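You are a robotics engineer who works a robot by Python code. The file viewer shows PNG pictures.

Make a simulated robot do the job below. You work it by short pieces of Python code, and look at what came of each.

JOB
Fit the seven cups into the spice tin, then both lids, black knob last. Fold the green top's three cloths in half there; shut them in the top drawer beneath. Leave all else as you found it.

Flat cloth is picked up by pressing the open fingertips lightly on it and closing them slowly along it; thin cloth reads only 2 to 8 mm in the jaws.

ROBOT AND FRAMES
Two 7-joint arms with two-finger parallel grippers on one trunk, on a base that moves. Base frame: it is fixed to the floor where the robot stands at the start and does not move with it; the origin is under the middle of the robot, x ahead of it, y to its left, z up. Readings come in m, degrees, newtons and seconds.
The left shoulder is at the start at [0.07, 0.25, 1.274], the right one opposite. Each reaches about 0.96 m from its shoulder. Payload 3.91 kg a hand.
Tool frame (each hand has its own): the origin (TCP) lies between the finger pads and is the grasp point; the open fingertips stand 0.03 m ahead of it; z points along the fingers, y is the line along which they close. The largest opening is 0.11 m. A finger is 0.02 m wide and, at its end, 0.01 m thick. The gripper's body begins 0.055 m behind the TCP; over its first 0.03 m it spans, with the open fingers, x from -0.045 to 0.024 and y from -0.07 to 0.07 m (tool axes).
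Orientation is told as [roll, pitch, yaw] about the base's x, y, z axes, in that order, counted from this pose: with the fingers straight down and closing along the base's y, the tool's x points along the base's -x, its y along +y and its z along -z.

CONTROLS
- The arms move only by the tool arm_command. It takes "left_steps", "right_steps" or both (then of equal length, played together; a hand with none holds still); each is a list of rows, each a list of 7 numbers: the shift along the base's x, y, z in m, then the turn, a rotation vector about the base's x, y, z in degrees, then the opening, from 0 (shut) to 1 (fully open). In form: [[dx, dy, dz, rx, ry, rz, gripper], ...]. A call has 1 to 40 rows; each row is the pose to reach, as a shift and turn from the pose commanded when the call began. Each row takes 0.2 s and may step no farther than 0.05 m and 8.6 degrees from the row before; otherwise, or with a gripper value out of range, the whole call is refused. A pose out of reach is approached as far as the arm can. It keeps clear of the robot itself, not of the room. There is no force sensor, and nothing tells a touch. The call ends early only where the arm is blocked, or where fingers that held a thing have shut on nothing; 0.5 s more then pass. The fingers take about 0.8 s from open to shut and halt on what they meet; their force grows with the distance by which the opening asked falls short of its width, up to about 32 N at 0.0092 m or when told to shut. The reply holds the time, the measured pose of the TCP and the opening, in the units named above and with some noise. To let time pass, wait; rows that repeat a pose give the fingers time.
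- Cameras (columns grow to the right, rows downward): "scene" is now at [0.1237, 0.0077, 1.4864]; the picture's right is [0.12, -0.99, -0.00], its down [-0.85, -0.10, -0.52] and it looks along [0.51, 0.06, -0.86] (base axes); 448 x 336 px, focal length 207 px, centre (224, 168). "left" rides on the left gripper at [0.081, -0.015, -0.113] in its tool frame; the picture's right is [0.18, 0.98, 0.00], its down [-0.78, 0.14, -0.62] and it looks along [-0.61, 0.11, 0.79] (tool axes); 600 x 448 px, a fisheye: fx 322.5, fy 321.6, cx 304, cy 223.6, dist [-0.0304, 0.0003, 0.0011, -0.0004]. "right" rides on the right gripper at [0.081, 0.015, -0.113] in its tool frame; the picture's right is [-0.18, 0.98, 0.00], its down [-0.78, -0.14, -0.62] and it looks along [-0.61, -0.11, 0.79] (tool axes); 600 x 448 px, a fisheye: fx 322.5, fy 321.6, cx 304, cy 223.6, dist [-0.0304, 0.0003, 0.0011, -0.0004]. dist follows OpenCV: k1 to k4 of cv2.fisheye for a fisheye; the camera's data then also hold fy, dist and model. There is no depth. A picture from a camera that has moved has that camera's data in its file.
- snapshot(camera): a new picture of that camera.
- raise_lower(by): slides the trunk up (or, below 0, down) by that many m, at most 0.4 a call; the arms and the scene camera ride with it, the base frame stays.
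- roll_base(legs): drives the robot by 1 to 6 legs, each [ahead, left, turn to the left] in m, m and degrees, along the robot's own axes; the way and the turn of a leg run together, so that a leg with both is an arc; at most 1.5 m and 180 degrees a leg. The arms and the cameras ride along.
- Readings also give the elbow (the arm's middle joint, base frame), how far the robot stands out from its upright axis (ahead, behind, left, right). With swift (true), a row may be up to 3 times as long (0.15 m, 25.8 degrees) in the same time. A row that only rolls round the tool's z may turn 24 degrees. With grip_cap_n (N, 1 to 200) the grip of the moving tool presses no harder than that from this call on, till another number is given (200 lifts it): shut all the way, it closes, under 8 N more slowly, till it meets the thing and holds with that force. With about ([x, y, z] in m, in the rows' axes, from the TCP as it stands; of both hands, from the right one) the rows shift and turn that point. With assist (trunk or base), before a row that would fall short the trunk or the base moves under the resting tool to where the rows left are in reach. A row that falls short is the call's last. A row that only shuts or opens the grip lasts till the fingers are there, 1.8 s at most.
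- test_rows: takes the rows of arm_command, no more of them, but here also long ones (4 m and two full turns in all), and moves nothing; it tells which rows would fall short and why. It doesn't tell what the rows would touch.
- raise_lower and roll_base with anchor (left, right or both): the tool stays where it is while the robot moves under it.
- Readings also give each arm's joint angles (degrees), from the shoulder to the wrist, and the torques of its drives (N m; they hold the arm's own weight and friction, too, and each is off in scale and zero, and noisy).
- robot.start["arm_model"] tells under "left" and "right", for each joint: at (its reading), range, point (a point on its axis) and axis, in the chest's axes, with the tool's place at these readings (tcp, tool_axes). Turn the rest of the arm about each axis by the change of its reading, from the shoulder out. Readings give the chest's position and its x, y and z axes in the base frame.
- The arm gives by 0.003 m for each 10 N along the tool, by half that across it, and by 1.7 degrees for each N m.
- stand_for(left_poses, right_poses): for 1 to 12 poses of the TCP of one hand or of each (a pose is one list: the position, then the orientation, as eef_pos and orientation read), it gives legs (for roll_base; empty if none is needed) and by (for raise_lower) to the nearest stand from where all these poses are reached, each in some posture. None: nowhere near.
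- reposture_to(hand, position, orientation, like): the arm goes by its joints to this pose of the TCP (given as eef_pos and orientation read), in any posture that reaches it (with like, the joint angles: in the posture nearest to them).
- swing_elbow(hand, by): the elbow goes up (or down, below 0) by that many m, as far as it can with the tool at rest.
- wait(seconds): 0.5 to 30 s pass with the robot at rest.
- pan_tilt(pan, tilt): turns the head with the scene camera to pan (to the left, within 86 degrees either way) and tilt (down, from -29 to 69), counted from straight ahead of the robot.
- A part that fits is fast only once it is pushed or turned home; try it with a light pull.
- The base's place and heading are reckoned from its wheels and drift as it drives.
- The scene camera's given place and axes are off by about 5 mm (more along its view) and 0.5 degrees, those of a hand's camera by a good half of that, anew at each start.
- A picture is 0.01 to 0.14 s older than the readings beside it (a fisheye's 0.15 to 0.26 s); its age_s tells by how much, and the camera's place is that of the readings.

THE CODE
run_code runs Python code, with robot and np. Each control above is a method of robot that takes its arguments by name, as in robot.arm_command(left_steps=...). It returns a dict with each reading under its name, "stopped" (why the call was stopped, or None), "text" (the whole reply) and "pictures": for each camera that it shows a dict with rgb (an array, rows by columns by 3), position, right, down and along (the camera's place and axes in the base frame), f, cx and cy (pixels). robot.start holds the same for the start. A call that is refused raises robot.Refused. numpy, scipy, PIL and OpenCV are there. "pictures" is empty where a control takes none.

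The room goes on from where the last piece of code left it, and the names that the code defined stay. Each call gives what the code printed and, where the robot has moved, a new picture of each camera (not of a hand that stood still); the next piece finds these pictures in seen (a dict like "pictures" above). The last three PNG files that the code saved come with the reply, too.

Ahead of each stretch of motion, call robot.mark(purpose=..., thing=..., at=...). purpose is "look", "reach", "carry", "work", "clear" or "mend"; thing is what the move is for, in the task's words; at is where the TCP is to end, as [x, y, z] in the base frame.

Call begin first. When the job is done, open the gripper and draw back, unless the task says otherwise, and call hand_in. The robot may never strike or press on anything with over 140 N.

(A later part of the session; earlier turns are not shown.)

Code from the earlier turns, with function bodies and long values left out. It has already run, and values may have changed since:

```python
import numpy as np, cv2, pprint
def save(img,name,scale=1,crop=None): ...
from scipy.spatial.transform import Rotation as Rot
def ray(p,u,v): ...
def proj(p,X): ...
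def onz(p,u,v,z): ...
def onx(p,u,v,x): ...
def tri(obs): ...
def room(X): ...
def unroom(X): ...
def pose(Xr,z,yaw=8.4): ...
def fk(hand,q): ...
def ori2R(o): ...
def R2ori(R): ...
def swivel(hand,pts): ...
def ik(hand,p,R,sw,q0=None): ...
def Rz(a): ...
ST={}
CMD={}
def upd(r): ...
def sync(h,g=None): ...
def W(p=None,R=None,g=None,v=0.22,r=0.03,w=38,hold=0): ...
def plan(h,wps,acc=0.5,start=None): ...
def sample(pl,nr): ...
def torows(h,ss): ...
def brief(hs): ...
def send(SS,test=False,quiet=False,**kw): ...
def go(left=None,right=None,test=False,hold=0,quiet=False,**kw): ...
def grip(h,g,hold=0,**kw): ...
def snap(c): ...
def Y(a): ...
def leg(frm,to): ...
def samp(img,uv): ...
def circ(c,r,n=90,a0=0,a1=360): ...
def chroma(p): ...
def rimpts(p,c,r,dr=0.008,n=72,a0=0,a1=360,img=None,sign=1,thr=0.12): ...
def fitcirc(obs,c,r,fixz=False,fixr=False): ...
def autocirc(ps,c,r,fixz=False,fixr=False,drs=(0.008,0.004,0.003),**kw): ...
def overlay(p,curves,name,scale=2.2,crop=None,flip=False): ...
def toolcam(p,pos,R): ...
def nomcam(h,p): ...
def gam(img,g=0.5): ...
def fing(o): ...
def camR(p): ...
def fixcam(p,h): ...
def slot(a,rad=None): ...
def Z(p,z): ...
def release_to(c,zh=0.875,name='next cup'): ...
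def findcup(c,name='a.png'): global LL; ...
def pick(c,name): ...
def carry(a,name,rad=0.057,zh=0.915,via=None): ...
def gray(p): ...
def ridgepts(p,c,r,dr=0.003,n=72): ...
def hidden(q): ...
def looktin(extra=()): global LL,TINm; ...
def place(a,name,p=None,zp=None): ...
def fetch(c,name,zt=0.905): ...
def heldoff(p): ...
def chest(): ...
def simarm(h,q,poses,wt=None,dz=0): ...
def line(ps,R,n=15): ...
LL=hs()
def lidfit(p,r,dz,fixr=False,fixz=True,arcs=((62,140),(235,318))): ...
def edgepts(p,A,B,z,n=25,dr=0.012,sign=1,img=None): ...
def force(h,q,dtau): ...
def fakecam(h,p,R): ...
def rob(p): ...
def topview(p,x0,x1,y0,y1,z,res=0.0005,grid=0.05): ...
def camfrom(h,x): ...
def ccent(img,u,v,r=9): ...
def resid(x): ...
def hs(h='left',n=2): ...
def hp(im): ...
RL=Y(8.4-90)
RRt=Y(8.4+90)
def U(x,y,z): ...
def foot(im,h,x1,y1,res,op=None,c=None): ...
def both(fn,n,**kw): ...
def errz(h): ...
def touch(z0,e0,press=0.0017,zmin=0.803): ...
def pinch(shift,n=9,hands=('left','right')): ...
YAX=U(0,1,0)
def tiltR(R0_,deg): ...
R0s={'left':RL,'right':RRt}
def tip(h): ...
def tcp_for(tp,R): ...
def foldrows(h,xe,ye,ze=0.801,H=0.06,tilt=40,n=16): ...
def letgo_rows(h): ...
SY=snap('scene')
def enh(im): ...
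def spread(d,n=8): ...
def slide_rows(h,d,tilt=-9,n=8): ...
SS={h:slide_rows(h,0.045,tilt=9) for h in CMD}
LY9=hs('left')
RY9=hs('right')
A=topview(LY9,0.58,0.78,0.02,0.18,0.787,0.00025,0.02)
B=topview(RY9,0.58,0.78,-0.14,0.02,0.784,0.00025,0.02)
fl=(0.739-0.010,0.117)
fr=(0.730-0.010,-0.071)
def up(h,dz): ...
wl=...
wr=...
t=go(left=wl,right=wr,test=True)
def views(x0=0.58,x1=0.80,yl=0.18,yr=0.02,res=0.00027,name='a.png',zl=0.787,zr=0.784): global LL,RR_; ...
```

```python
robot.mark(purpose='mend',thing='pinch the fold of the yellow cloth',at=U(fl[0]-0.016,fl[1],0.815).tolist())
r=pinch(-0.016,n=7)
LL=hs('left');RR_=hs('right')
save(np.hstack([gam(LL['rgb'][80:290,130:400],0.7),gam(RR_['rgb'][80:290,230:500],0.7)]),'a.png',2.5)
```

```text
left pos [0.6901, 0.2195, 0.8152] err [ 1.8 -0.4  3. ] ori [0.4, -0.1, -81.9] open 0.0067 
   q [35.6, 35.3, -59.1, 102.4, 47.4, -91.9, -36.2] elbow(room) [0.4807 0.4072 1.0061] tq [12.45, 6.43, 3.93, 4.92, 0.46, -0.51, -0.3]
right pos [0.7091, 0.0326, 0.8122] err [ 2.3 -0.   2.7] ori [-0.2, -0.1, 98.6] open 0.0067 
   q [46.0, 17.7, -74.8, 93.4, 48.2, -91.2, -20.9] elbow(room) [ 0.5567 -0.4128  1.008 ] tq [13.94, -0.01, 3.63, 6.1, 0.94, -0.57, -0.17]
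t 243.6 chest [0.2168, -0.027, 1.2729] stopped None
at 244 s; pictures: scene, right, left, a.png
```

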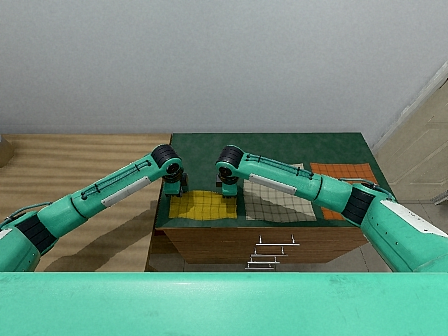

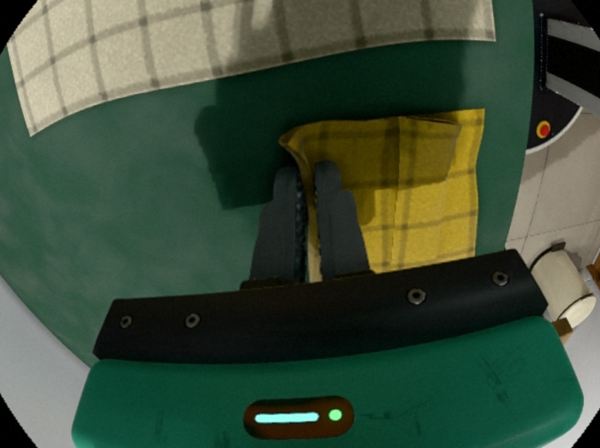

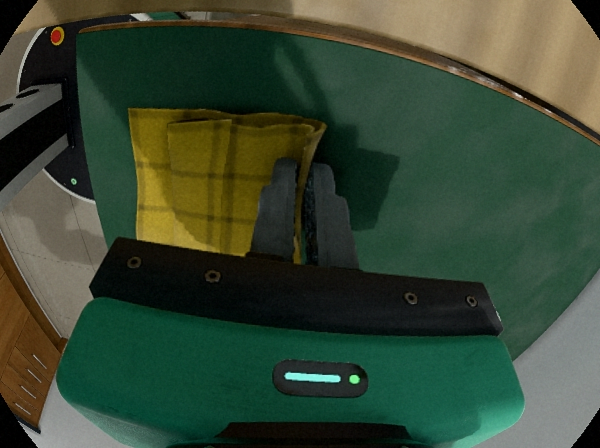

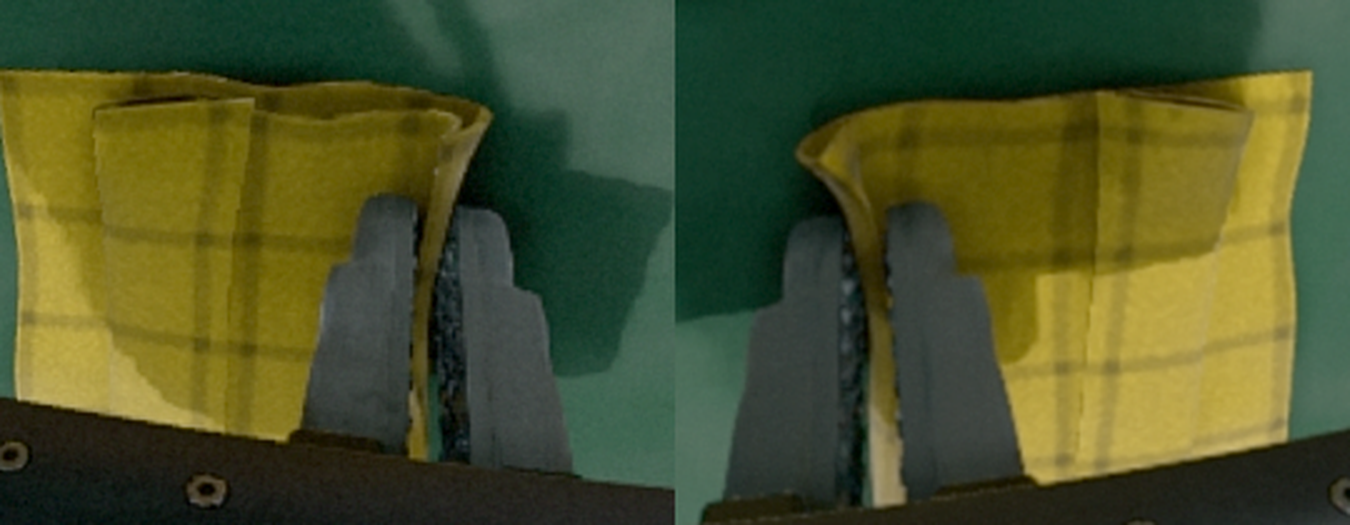

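```python
tl,tr=tip('left'),tip('right');print(tl,tr)
def TW(h,x,y,z,tilt=0,**k):
    R=tiltR(R0s[h],tilt);return W(tcp_for([x,y,z],R),R,**k)
wl=[TW('left',tl[0]-0.008,tl[1],0.83,v=0.1,r=0.02),TW('left',0.675,tl[1],0.915,v=0.14)]
wr=[TW('right',tr[0]-0.008,tr[1],0.827,v=0.1,r=0.02),TW('right',0.672,tr[1],0.912,v=0.14)]
t=go(left=wl,right=wr,test=True);assert 'every row' in t['text']
robot.mark(purpose='mend',thing='let the yellow cloth hang from its fold',at=wl[-1]['p'].tolist())
go(left=wl,right=wr,hold=2)
def shots():
    global LL,RR_,SY
    LL=hs('left');RR_=hs('right');SY=snap('scene');save(SY['rgb'],'b.png',7,(140,130,310,270))
    save(np.hstack([gam(LL['rgb'][0:290,140:460],0.7),gam(RR_['rgb'][0:290,150:470],0.7)]),'a.png',2.1)
shots()
```

```text
[0.713  0.117  0.7822] [ 0.704  -0.071   0.7795]
test 7 rows: every row is in reach
left pos [0.6506, 0.2146, 0.9452] err [-0.1  0.2  0.2] ori [0.0, -0.1, -81.4] open 0.0022 
   q [47.0, 41.8, -61.0, 119.5, 61.4, -102.1, -23.3] elbow(room) [0.5102 0.4432 1.068 ] tq [16.77, 6.3, 7.28, 4.04, -0.31, 0.19, -0.26]
right pos [0.6754, 0.0279, 0.9422] err [ 0.2 -0.   0.2] ori [0.1, 0.1, 98.2] open 0.0022 
   q [58.1, 20.3, -76.1, 109.1, 62.0, -100.8, -7.6] elbow(room) [ 0.6015 -0.4306  1.0739] tq [19.3, -0.04, 7.73, 6.0, -0.02, -0.02, -0.22]
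t 245.7 chest [0.2167, -0.027, 1.2719] stopped None
at 248 s; pictures: scene, right, left, b.png, a.png
```

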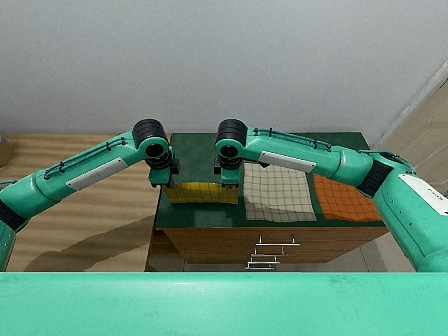

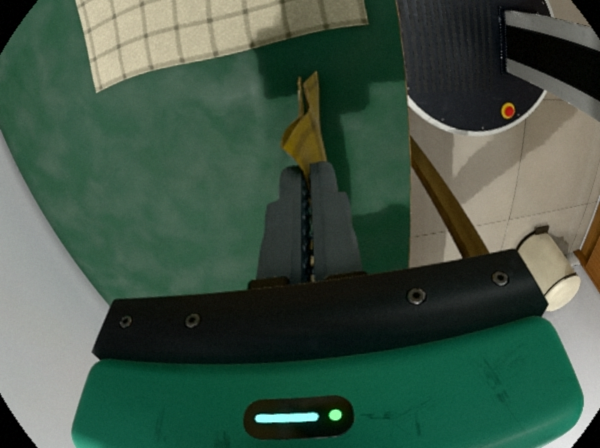

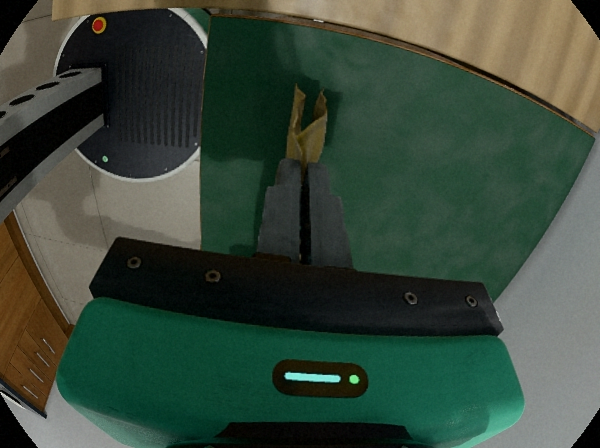

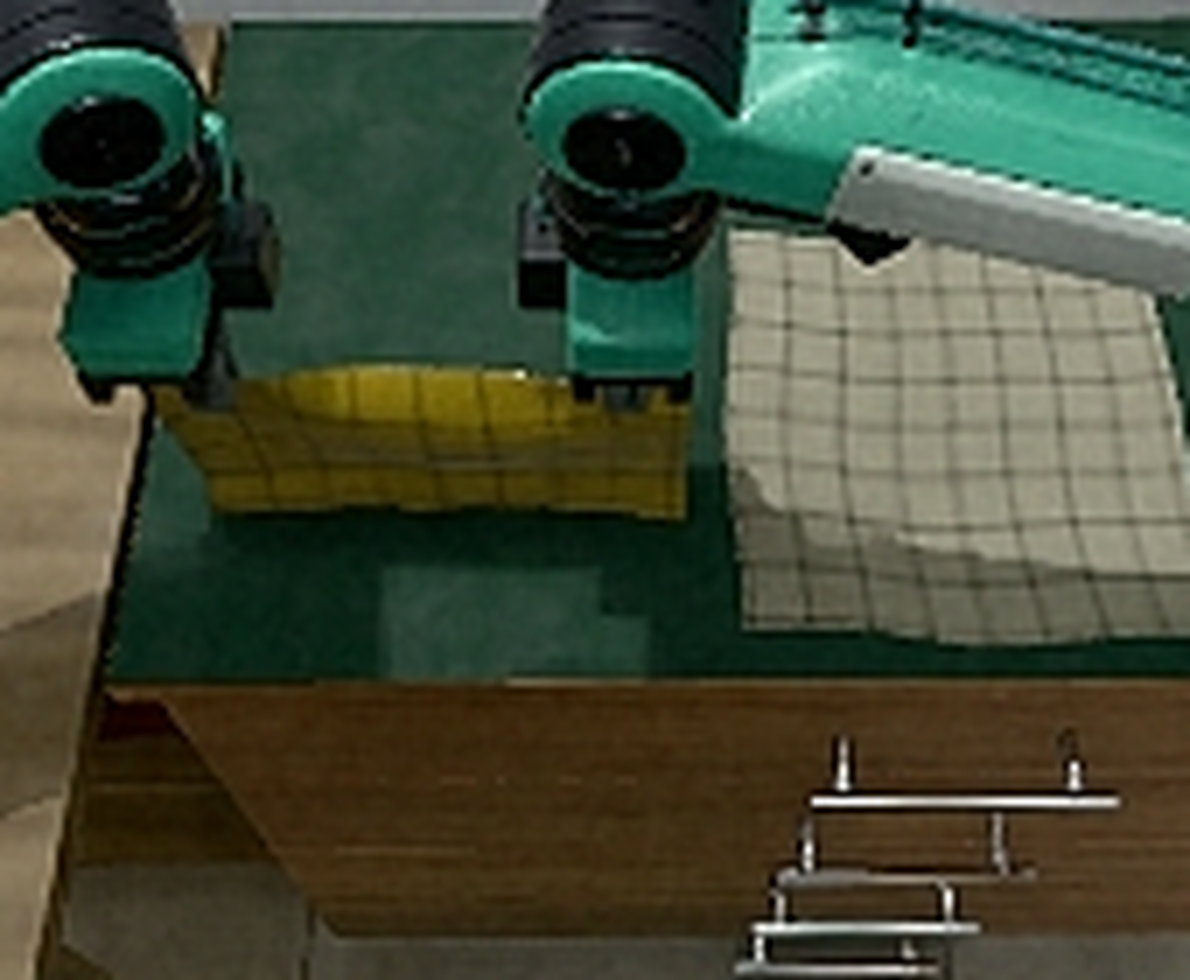

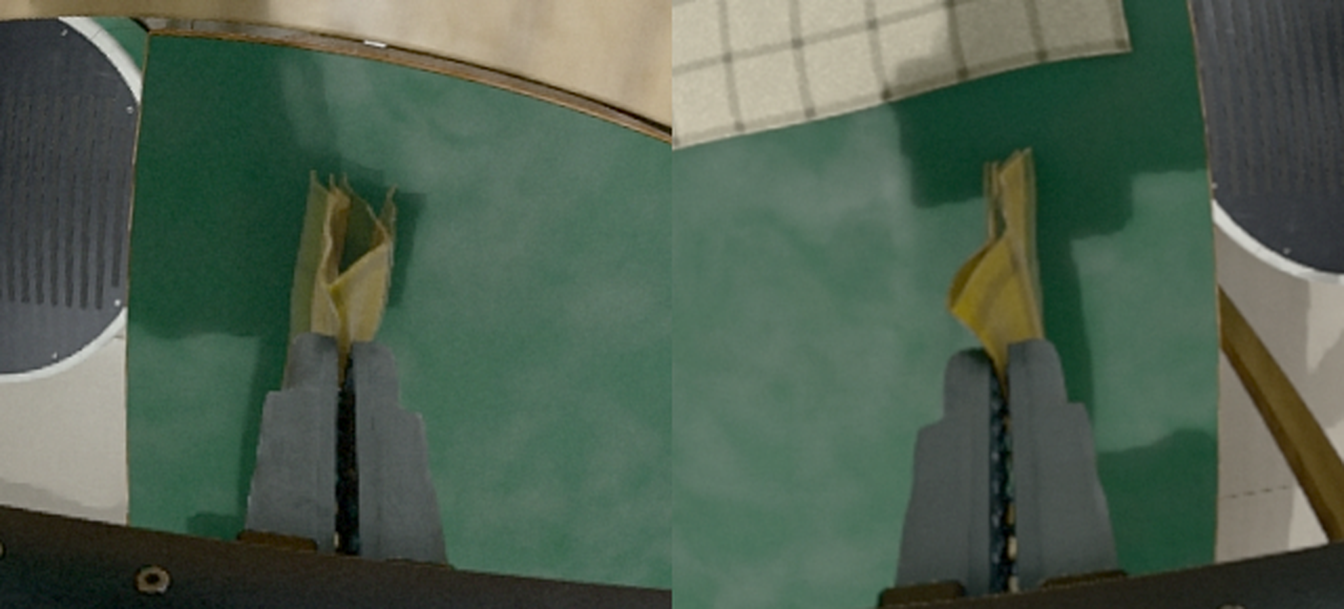

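```python
def ony(p,u,v,y):
    d=room(ray(p,u,v));o=room(p['position']);return o+d*(y-o[1])/d[1]
print(ony(LL,140+313/2.1,172/2.1,0.147),ony(LL,140+395/2.1,185/2.1,0.147),ony(RR_,150+(1030-672)/2.1,150/2.1,-0.101),ony(RR_,150+(988-672)/2.1,163/2.1,-0.101))
def laypath(h,x0,y,zs,L=0.108,tilt=30,zend=0.016):
    # x0: where the hanging edges touch; zs: surface height
    return [TW(h,x0+0.012,y,zs+L+0.020,0,v=0.12,r=0.015),TW(h,x0-0.008,y,zs+L-0.002,4,v=0.09,r=0.015),TW(h,x0-0.042,y,zs+L-0.025,12,v=0.1,r=0.02),
            TW(h,x0-0.085,y,zs+0.046,24,v=0.1,r=0.02),TW(h,x0-0.113,y,zs+zend,tilt,v=0.08)]
wl=laypath('left',0.778,0.117,0.785);wr=laypath('right',0.776,-0.071,0.782)
t=go(left=wl,right=wr,test=True);assert 'every row' in t['text']
robot.mark(purpose='work',thing='lay the yellow cloth down folded',at=wl[-1]['p'].tolist())
go(left=wl,right=wr,hold=1)
shots()
```

```text
[0.6607 0.147  0.8309] [0.6891 0.147  0.8288] [ 0.6554 -0.101   0.7946] [ 0.6711 -0.101   0.8061]
test 15 rows: every row is in reach
left pos [0.6257, 0.2101, 0.8272] err [-0.2 -0.6  0.2] ori [30.0, -0.2, -81.4] open 0.0022 
   q [29.8, 45.8, -72.8, 123.7, 12.1, -79.3, -14.1] elbow(room) [0.4272 0.4636 1.0219] tq [12.27, 8.46, 5.2, 6.58, -0.67, 0.26, -0.22]
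right pos [0.6516, 0.0249, 0.8236] err [ 0.2  0.5 -0.4] ori [-30.0, 0.0, 98.4] open 0.0022 
   q [48.0, 21.9, -94.1, 112.6, 16.2, -89.5, 3.7] elbow(room) [ 0.5546 -0.441   1.0181] tq [16.43, 0.12, 6.59, 7.63, -0.44, -0.17, -0.2]
t 251.8 chest [0.216, -0.027, 1.2727] stopped None
at 252 s; pictures: scene, right, left, b.png, a.png
```

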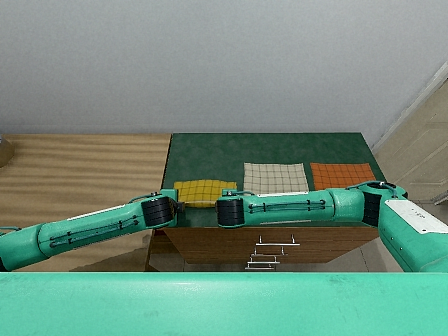

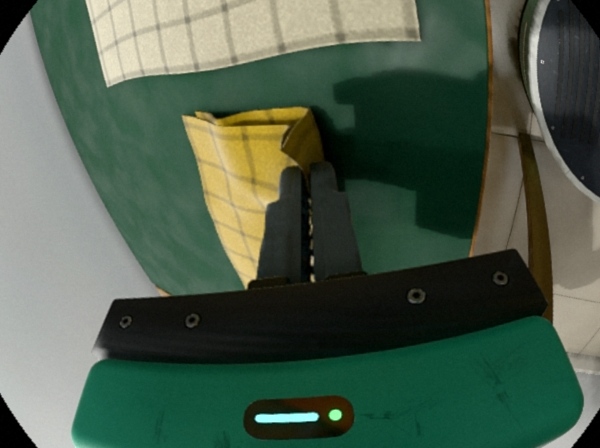

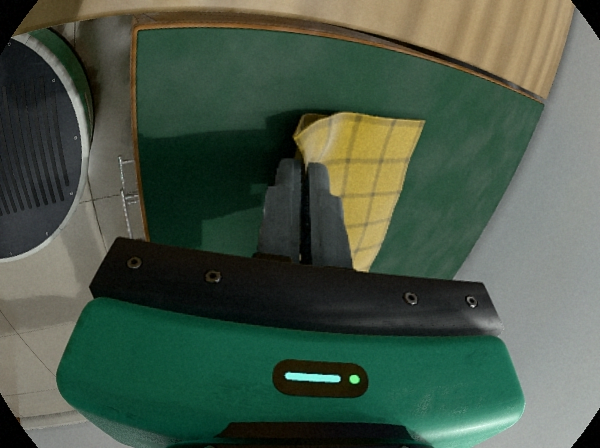

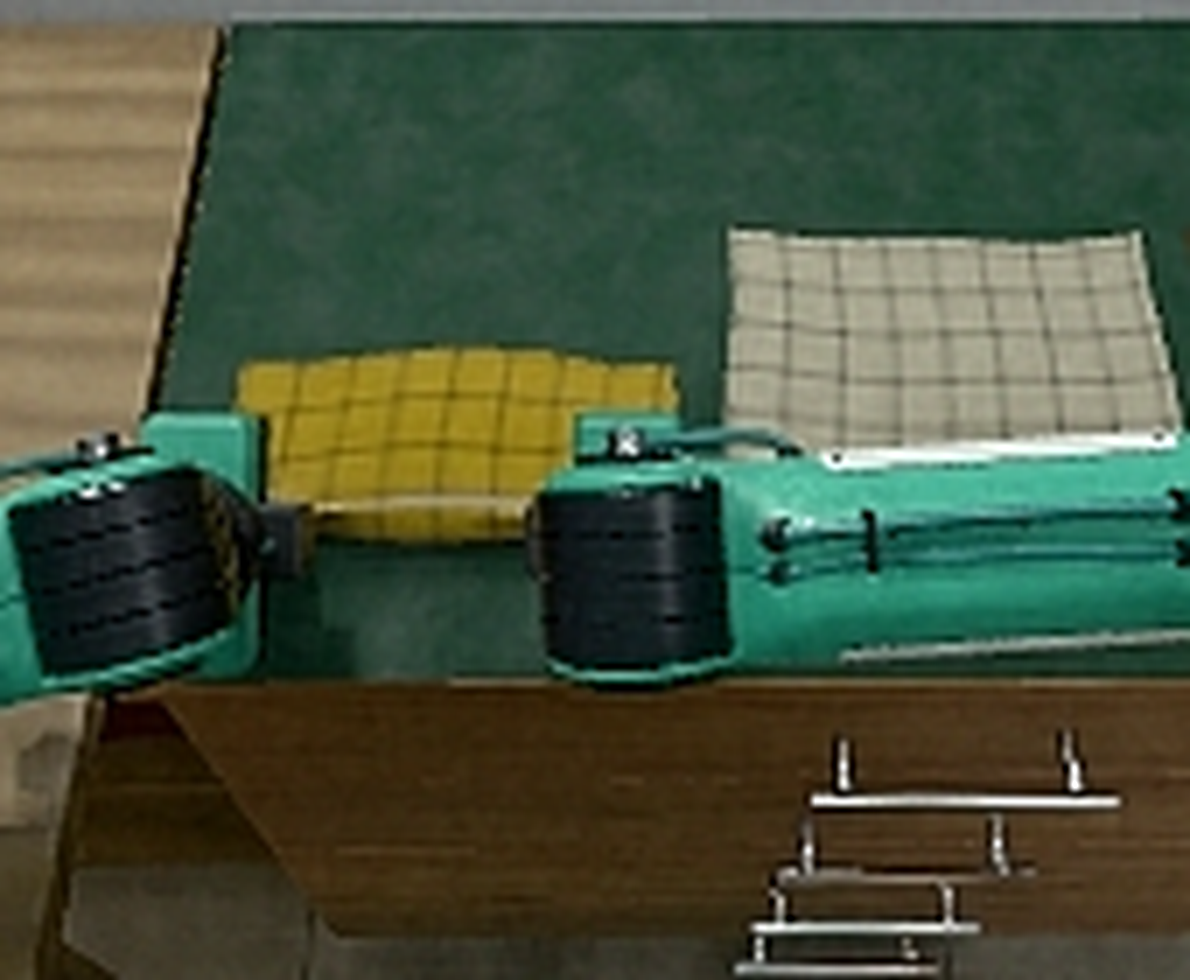

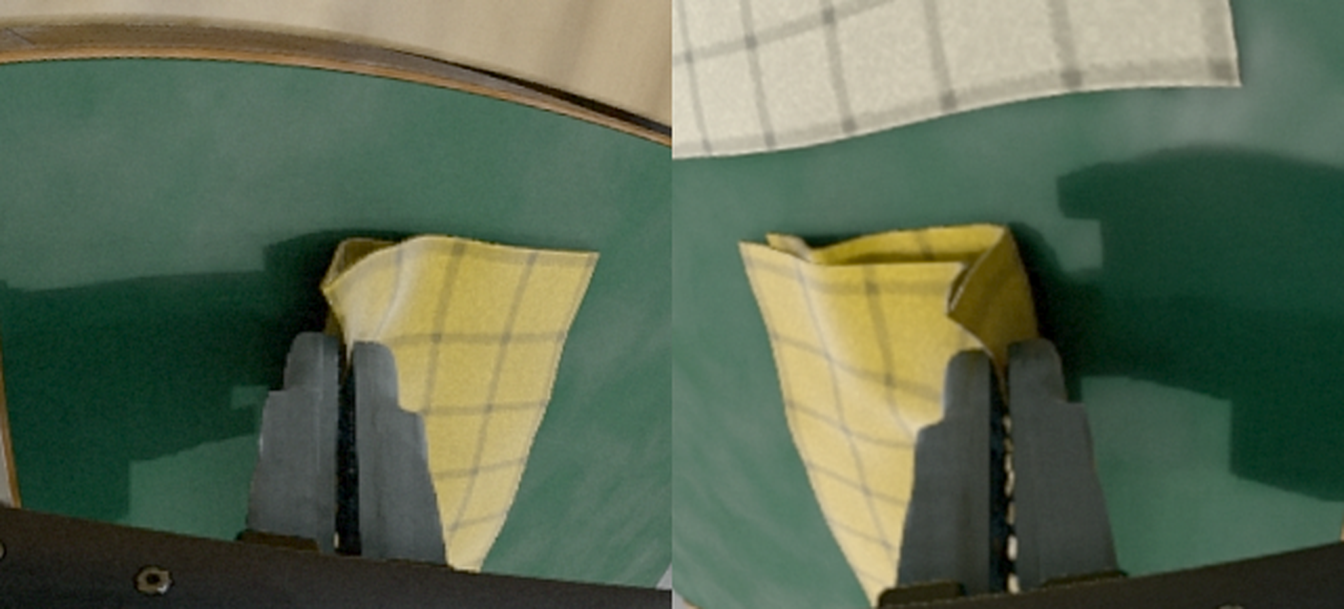

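```python
def letgo_rows(h,back=1.0):
    t0=tip(h);R=CMD[h]['R']
    st=[(-0.004,0.0,0.0),(-0.006,0.0015,0.012),(-0.009,0.003,0.022),(-0.018,0.003,0.026),(-0.03,0.005,0.026),(-0.042,0.014,0.028),(-0.05,0.034,0.034),(-0.052,0.056,0.04),(-0.052,0.07,0.046)]
    return [(tcp_for(t0+[dx*back,0,dz],R),R,g) for dx,dz,g in st]
SS={h:letgo_rows(h) for h in('left','right')}
t=send(SS,test=True);assert 'every row' in t['text']
robot.mark(purpose='clear',thing='yellow cloth',at=SS['left'][-1][0].tolist())
r=send({h:v+v[-1:] for h,v in SS.items()})
shots()
save(np.hstack([topview(LL,0.58,0.80,-0.02,0.18,0.789,0.0003,0.02),topview(RR_,0.58,0.80,-0.14,0.06,0.786,0.0003,0.02)]),'c.png')
```

```text
test 9 rows: every row is in reach
left pos [0.5742, 0.2028, 0.8973] err [-0.3 -0.3  0.3] ori [29.8, -0.2, -81.5] open 0.0458 
   q [29.7, 48.4, -71.2, 137.9, 13.7, -90.9, -12.1] elbow(room) [0.4211 0.4766 1.0331] tq [9.71, 8.22, 5.53, 6.66, -0.81, 0.26, -0.3]
right pos [0.6001, 0.017, 0.8948] err [0.1 0.2 0.8] ori [-30.0, 0.0, 98.6] open 0.0462 
   q [49.1, 21.0, -92.5, 125.5, 18.4, -102.9, 6.5] elbow(room) [ 0.5616 -0.4348  1.0228] tq [15.09, -0.96, 5.92, 6.97, -0.5, -0.15, -0.18]
t 254.0 chest [0.2156, -0.0271, 1.2724] stopped None
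at 254 s; pictures: scene, right, left, b.png, a.png, c.png
```

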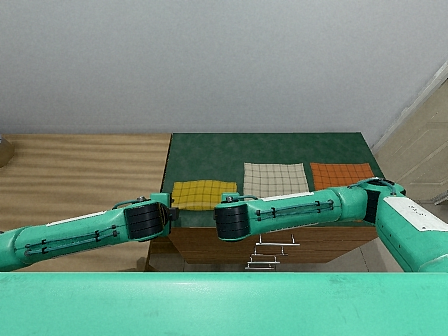

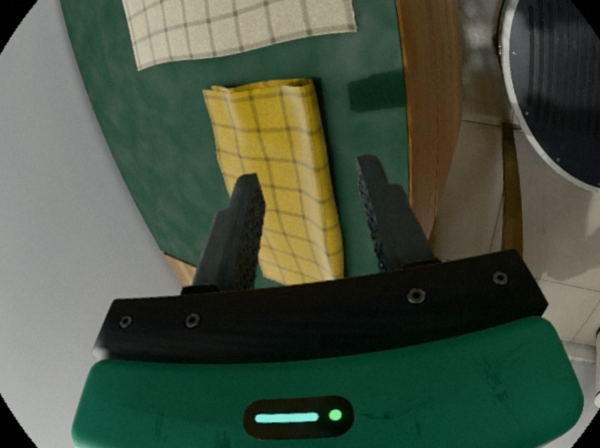

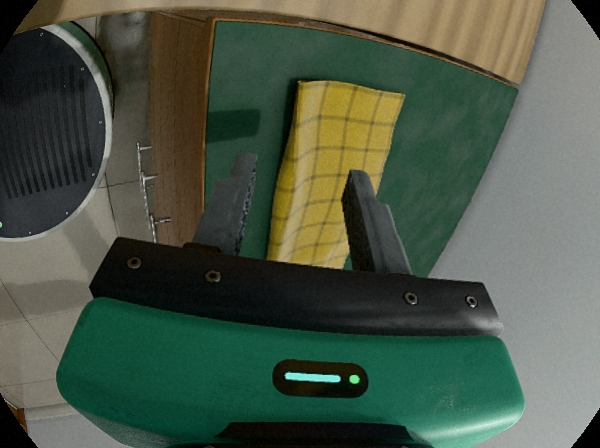

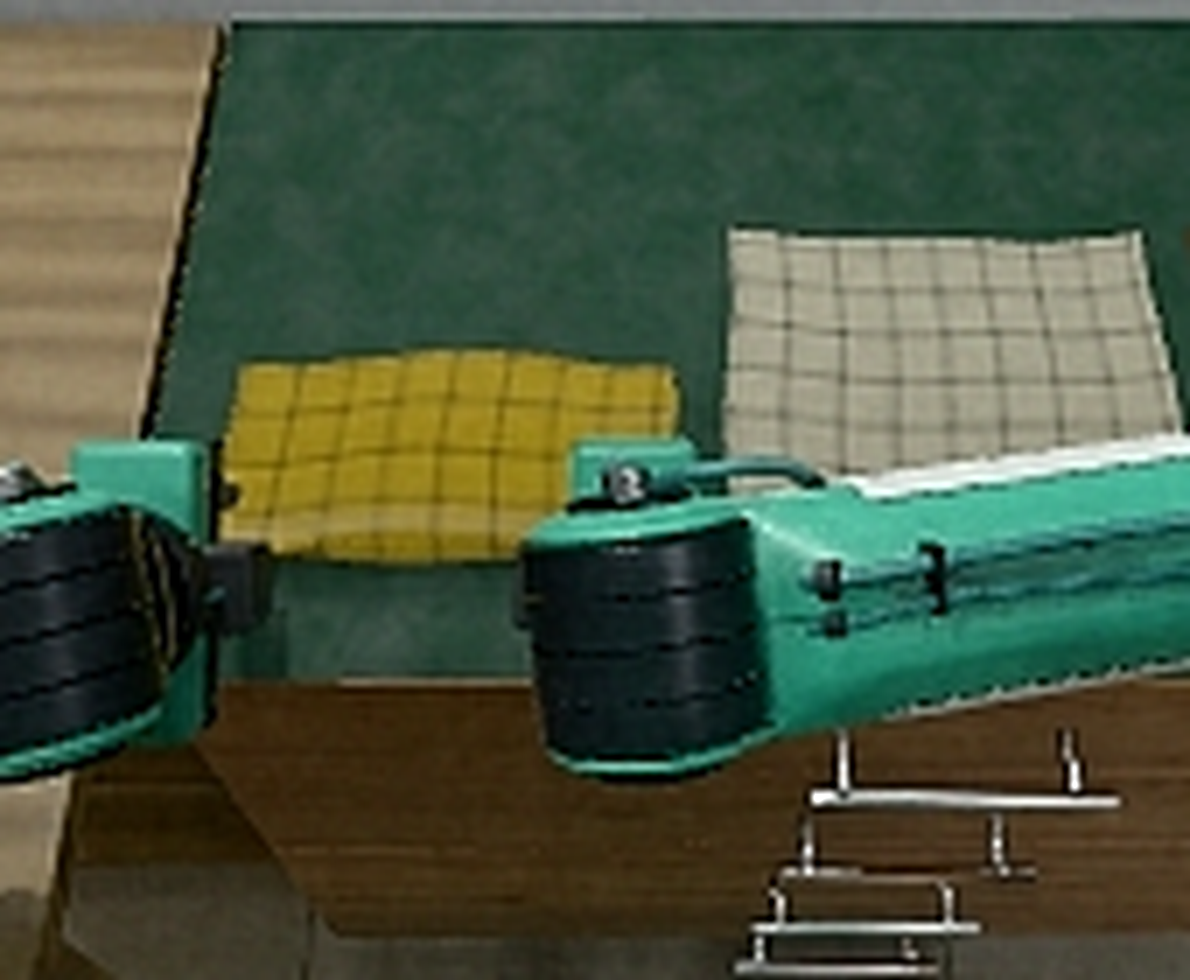

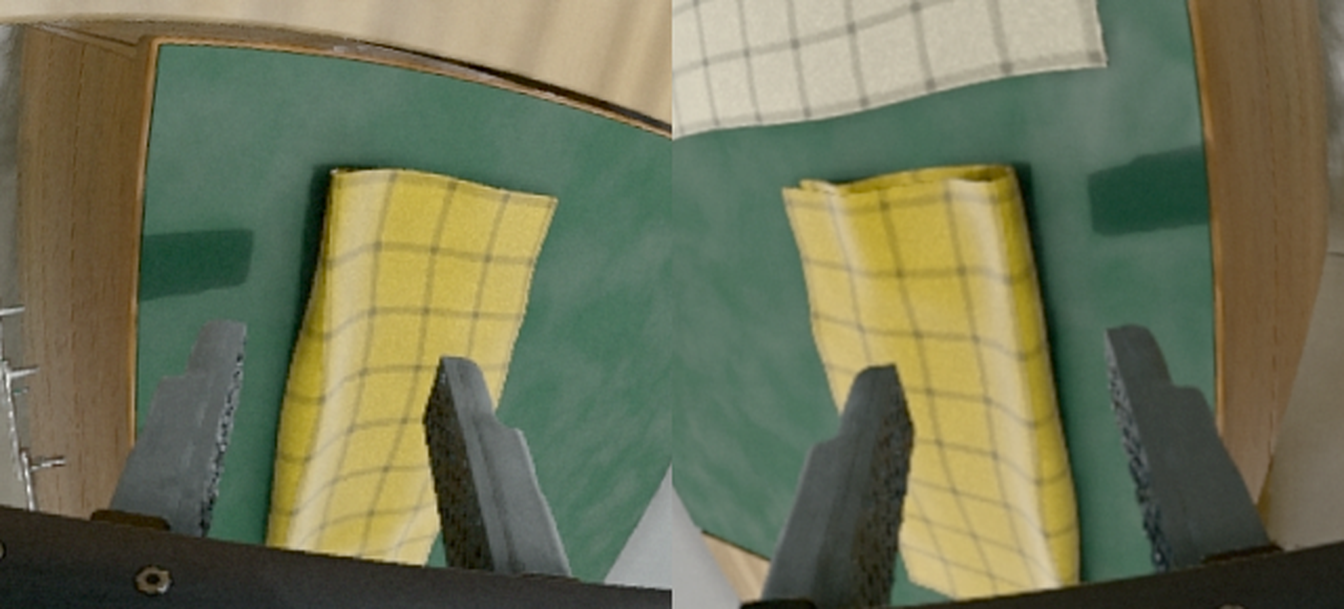

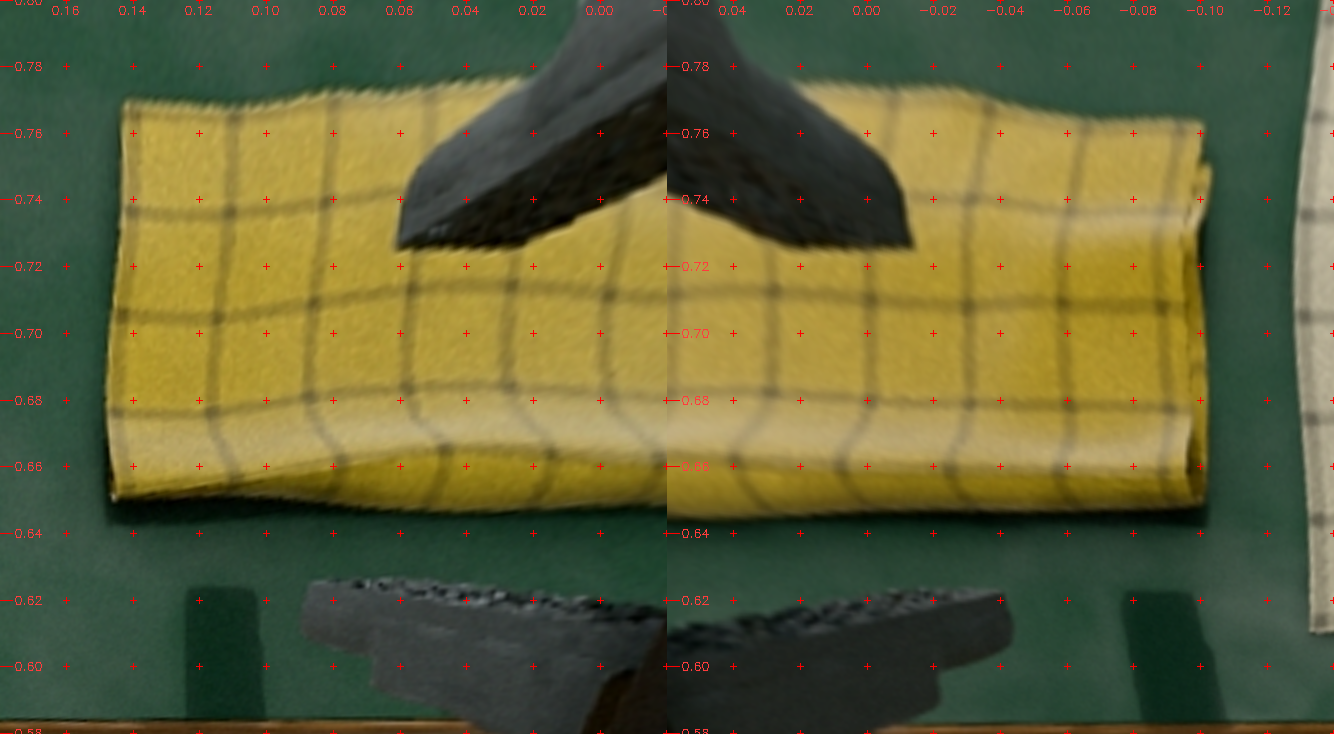

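```python
def base_to(x,y,**kw):
    a=ST['robot x, y, heading'];b=[*unroom([x,y]),8.4]
    r=upd(robot.roll_base(legs=[leg(a,b)],**kw));a=ST['robot x, y, heading'];print('base',room(a[:2]),a[2],ST['stopped']);sync('left');sync('right');return r
robot.mark(purpose='reach',thing='middle line of the cream cloth',at=U(0.736,-0.166,0.87).tolist())
base_to(0.205,-0.26)
wl=[W(U(0.736,-0.166,0.885),RL,g=0.048)];wr=[W(U(0.734,-0.357,0.882),RRt,g=0.048)]
t=go(left=wl,right=wr,test=True);assert 'every row' in t['text']
go(left=wl,right=wr,hold=2)
views(0.58,0.90,-0.10,-0.26,0.00032,zl=0.785,zr=0.782)
```

```text
base [ 0.2077 -0.2549] 8.6 None
test 6 rows: every row is in reach
left pos [0.7522, -0.057, 0.8854] err [-0.2 -0.3  0.4] ori [0.1, 0.0, -81.4] open 0.0458 
   q [45.8, 25.4, -62.8, 101.2, 51.7, -100.4, -27.7] elbow(room) [0.5468 0.1498 1.022 ] tq [19.76, 3.17, 7.29, 6.1, -0.25, 0.13, -0.26]
right pos [0.7781, -0.2447, 0.8814] err [-0.2  1.2 -0.6] ori [0.3, -0.1, 98.5] open 0.0462 
   q [55.3, 30.5, -75.9, 102.0, 60.3, -91.2, -22.4] elbow(room) [ 0.5739 -0.6923  1.075 ] tq [19.87, 1.42, 7.78, 5.66, -0.08, -0.03, -0.11]
t 258.3 chest [0.2479, -0.2236, 1.2724] stopped None
at 258 s; pictures: scene, right, left, a.png
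```

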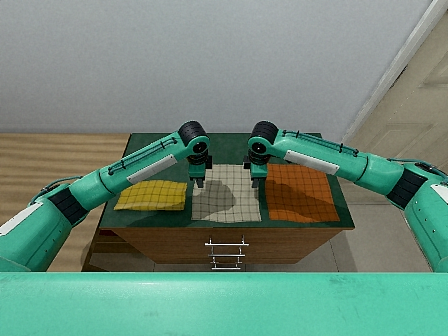

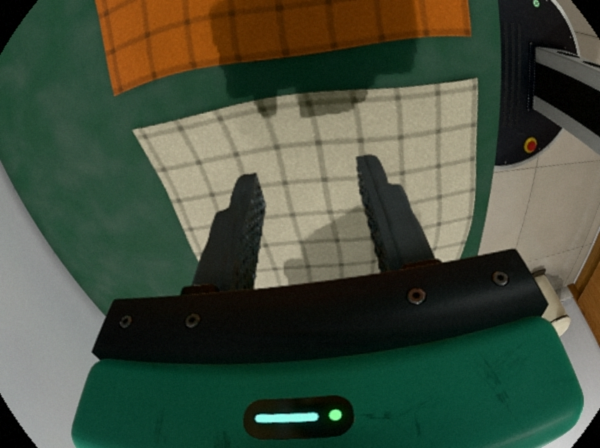

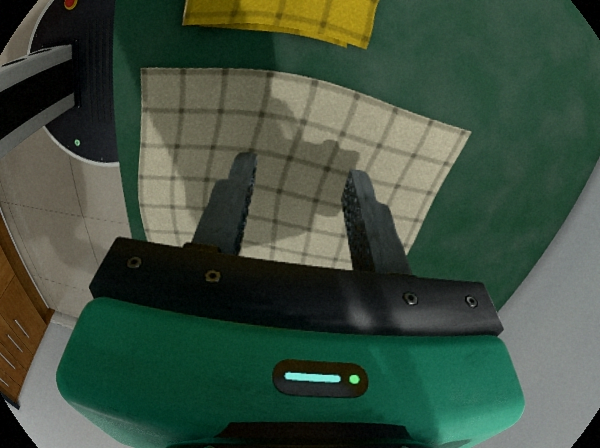

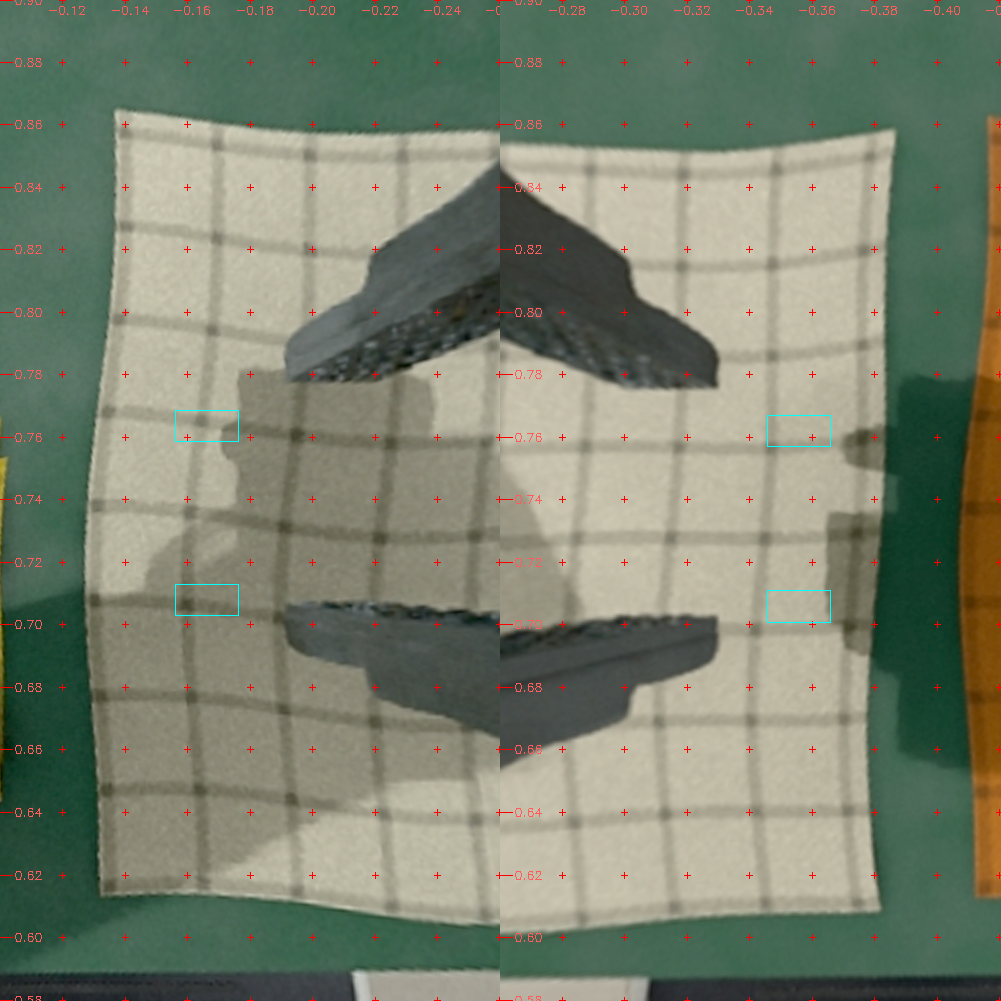

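```python
def down_and_pinch(gl,gr,name,zl=0.8117,zr=0.8088,op=0.048,shift=0.0,n=9):
    wl=[W(U(*gl,0.845),RL,g=op,r=0.01,v=0.12),W(U(*gl,zl+0.010),v=0.1,r=0),W(U(*gl,zl),v=0.03)]
    wr=[W(U(*gr,0.842),RRt,g=op,r=0.01,v=0.12),W(U(*gr,zr+0.010),v=0.1,r=0),W(U(*gr,zr),v=0.03)]
    robot.mark(purpose='reach',thing=name,at=U(*gl,0.814).tolist())
    go(left=wl,right=wr,quiet=True)
    ez={h:errz(h) for h in CMD};print('press mm',{h:round(v*1000,1) for h,v in ez.items()},ST['left_eef_pos'][2],ST['right_eef_pos'][2])
    if min(ez.values())<0.0022 or max(ez.values())>0.0048:
        send({h:[(CMD[h]['p']-[0,0,0.003-ez[h]],CMD[h]['R'],CMD[h]['g'])] for h in CMD},quiet=True);print('press mm',{h:round(errz(h)*1000,1) for h in CMD})
    robot.mark(purpose='work',thing='pinch the '+name,at=U(gl[0]+shift,gl[1],0.814).tolist())
    pinch(shift,n=n)
down_and_pinch((0.7375,-0.160),(0.730,-0.351),'middle line of the cream cloth')
shots()
```

```text
press mm {'left': np.float64(2.7), 'right': np.float64(2.2)} 0.8144 0.811
left pos [0.7524, -0.0514, 0.8145] err [-0.6 -0.9  2.8] ori [0.3, 0.0, -81.5] open 0.007 
   q [41.8, 25.2, -65.5, 94.8, 47.2, -92.3, -31.3] elbow(room) [0.5285 0.1484 1.003 ] tq [16.68, 4.27, 5.42, 4.2, -0.48, 0.02, -0.23]
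right pos [0.7731, -0.2388, 0.811] err [-0.3  1.8  2.2] ori [0.0, -0.1, 98.7] open 0.0022 
   q [51.2, 28.4, -79.6, 95.7, 55.4, -84.3, -24.1] elbow(room) [ 0.5639 -0.6786  1.0501] tq [16.97, 1.94, 5.77, 4.57, -0.07, 0.14, -0.17]
t 267.3 chest [0.2464, -0.2241, 1.2726] stopped None
at 267 s; pictures: scene, right, left, b.png, a.png
```

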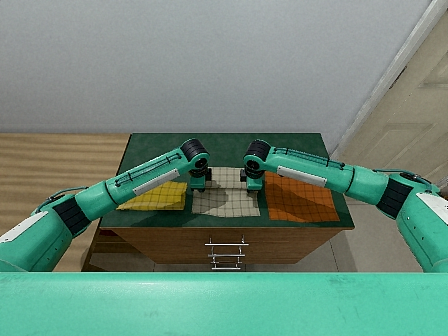

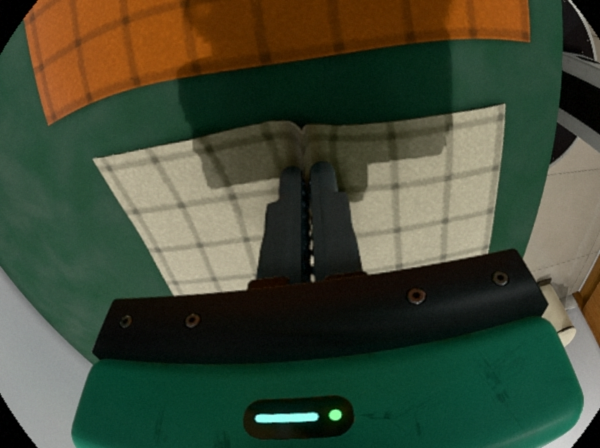

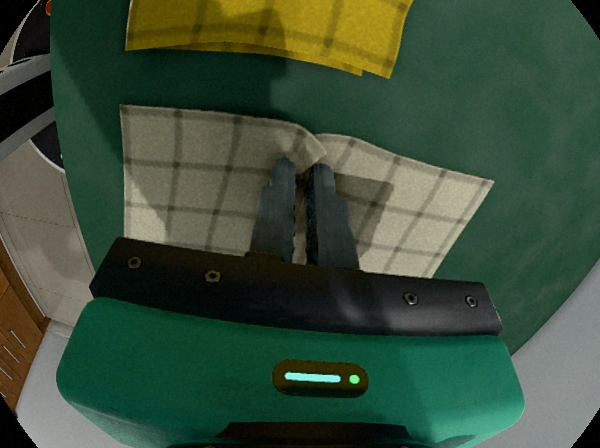

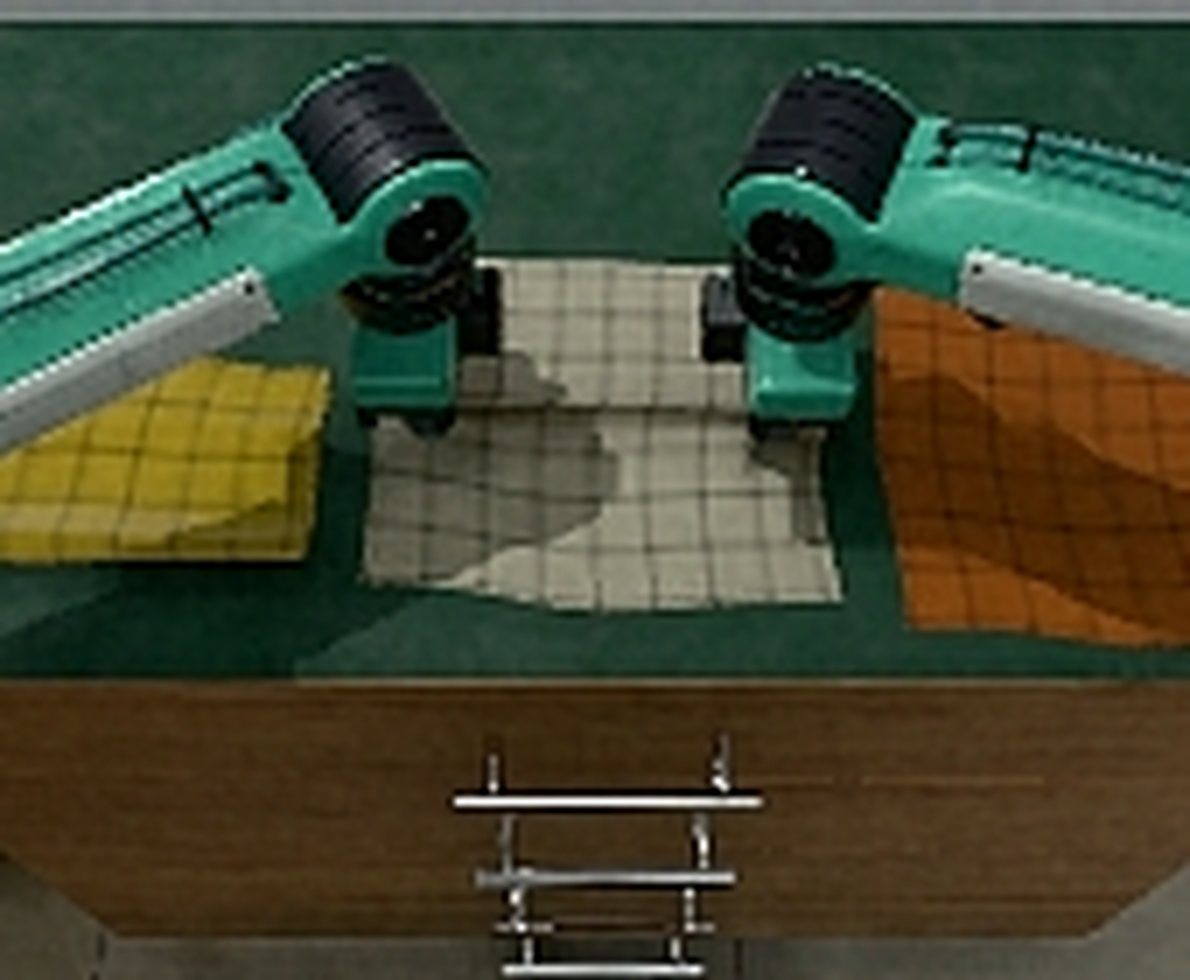

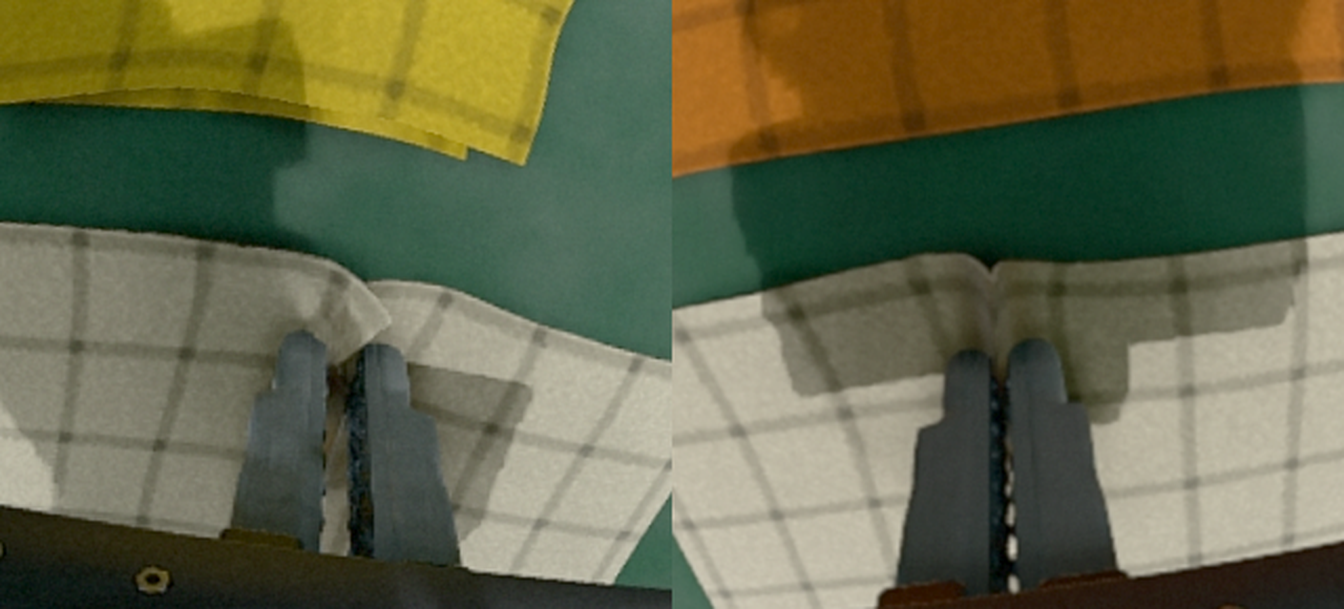

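```python
def laypath(h,x0,y,zs,L=0.108,tilt=40,zend=0.017):
    return [TW(h,x0-0.008,y,zs+L-0.002,5,v=0.09,r=0.015),TW(h,x0-0.042,y,zs+L-0.025,16,v=0.1,r=0.02),
            TW(h,x0-0.085,y,zs+0.046,31,v=0.1,r=0.02),TW(h,x0-0.117,y,zs+zend,tilt,v=0.08)]
def liftpath(h,x0,zs,L=0.108):
    t0=tip(h);return [TW(h,t0[0],t0[1],zs+0.07,v=0.11,r=0.03),TW(h,t0[0]+0.3*(x0+0.012-t0[0]),t0[1],zs+L+0.027,v=0.12,r=0.015),TW(h,x0+0.012,t0[1],zs+L+0.022,v=0.08)]
wl=liftpath('left',0.78,0.785);wr=liftpath('right',0.777,0.782)
t=go(left=wl,right=wr,test=True);assert 'every row' in t['text']
robot.mark(purpose='work',thing='fold the cream cloth: lift by the middle line',at=wl[-1]['p'].tolist())
go(left=wl,right=wr,hold=1)
shots()
```

```text
test 9 rows: every row is in reach
left pos [0.8068, -0.0425, 0.9449] err [-0.1  0.1 -0.1] ori [0.2, -0.1, -81.6] open 0.0024 
   q [55.4, 24.5, -62.8, 95.2, 58.9, -101.9, -30.7] elbow(room) [0.5865 0.1449 1.069 ] tq [22.65, 2.76, 8.0, 4.19, -0.35, -0.04, -0.31]
right pos [0.8317, -0.2305, 0.9414] err [-0.1  1.5 -0.6] ori [0.1, -0.2, 98.6] open 0.0022 
   q [61.7, 27.4, -72.4, 95.7, 65.4, -95.5, -26.7] elbow(room) [ 0.6032 -0.6722  1.106 ] tq [21.71, 1.93, 8.59, 4.54, -0.04, -0.26, -0.17]
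t 269.9 chest [0.2483, -0.2236, 1.2726] stopped None
at 272 s; pictures: scene, right, left, b.png, a.png
```

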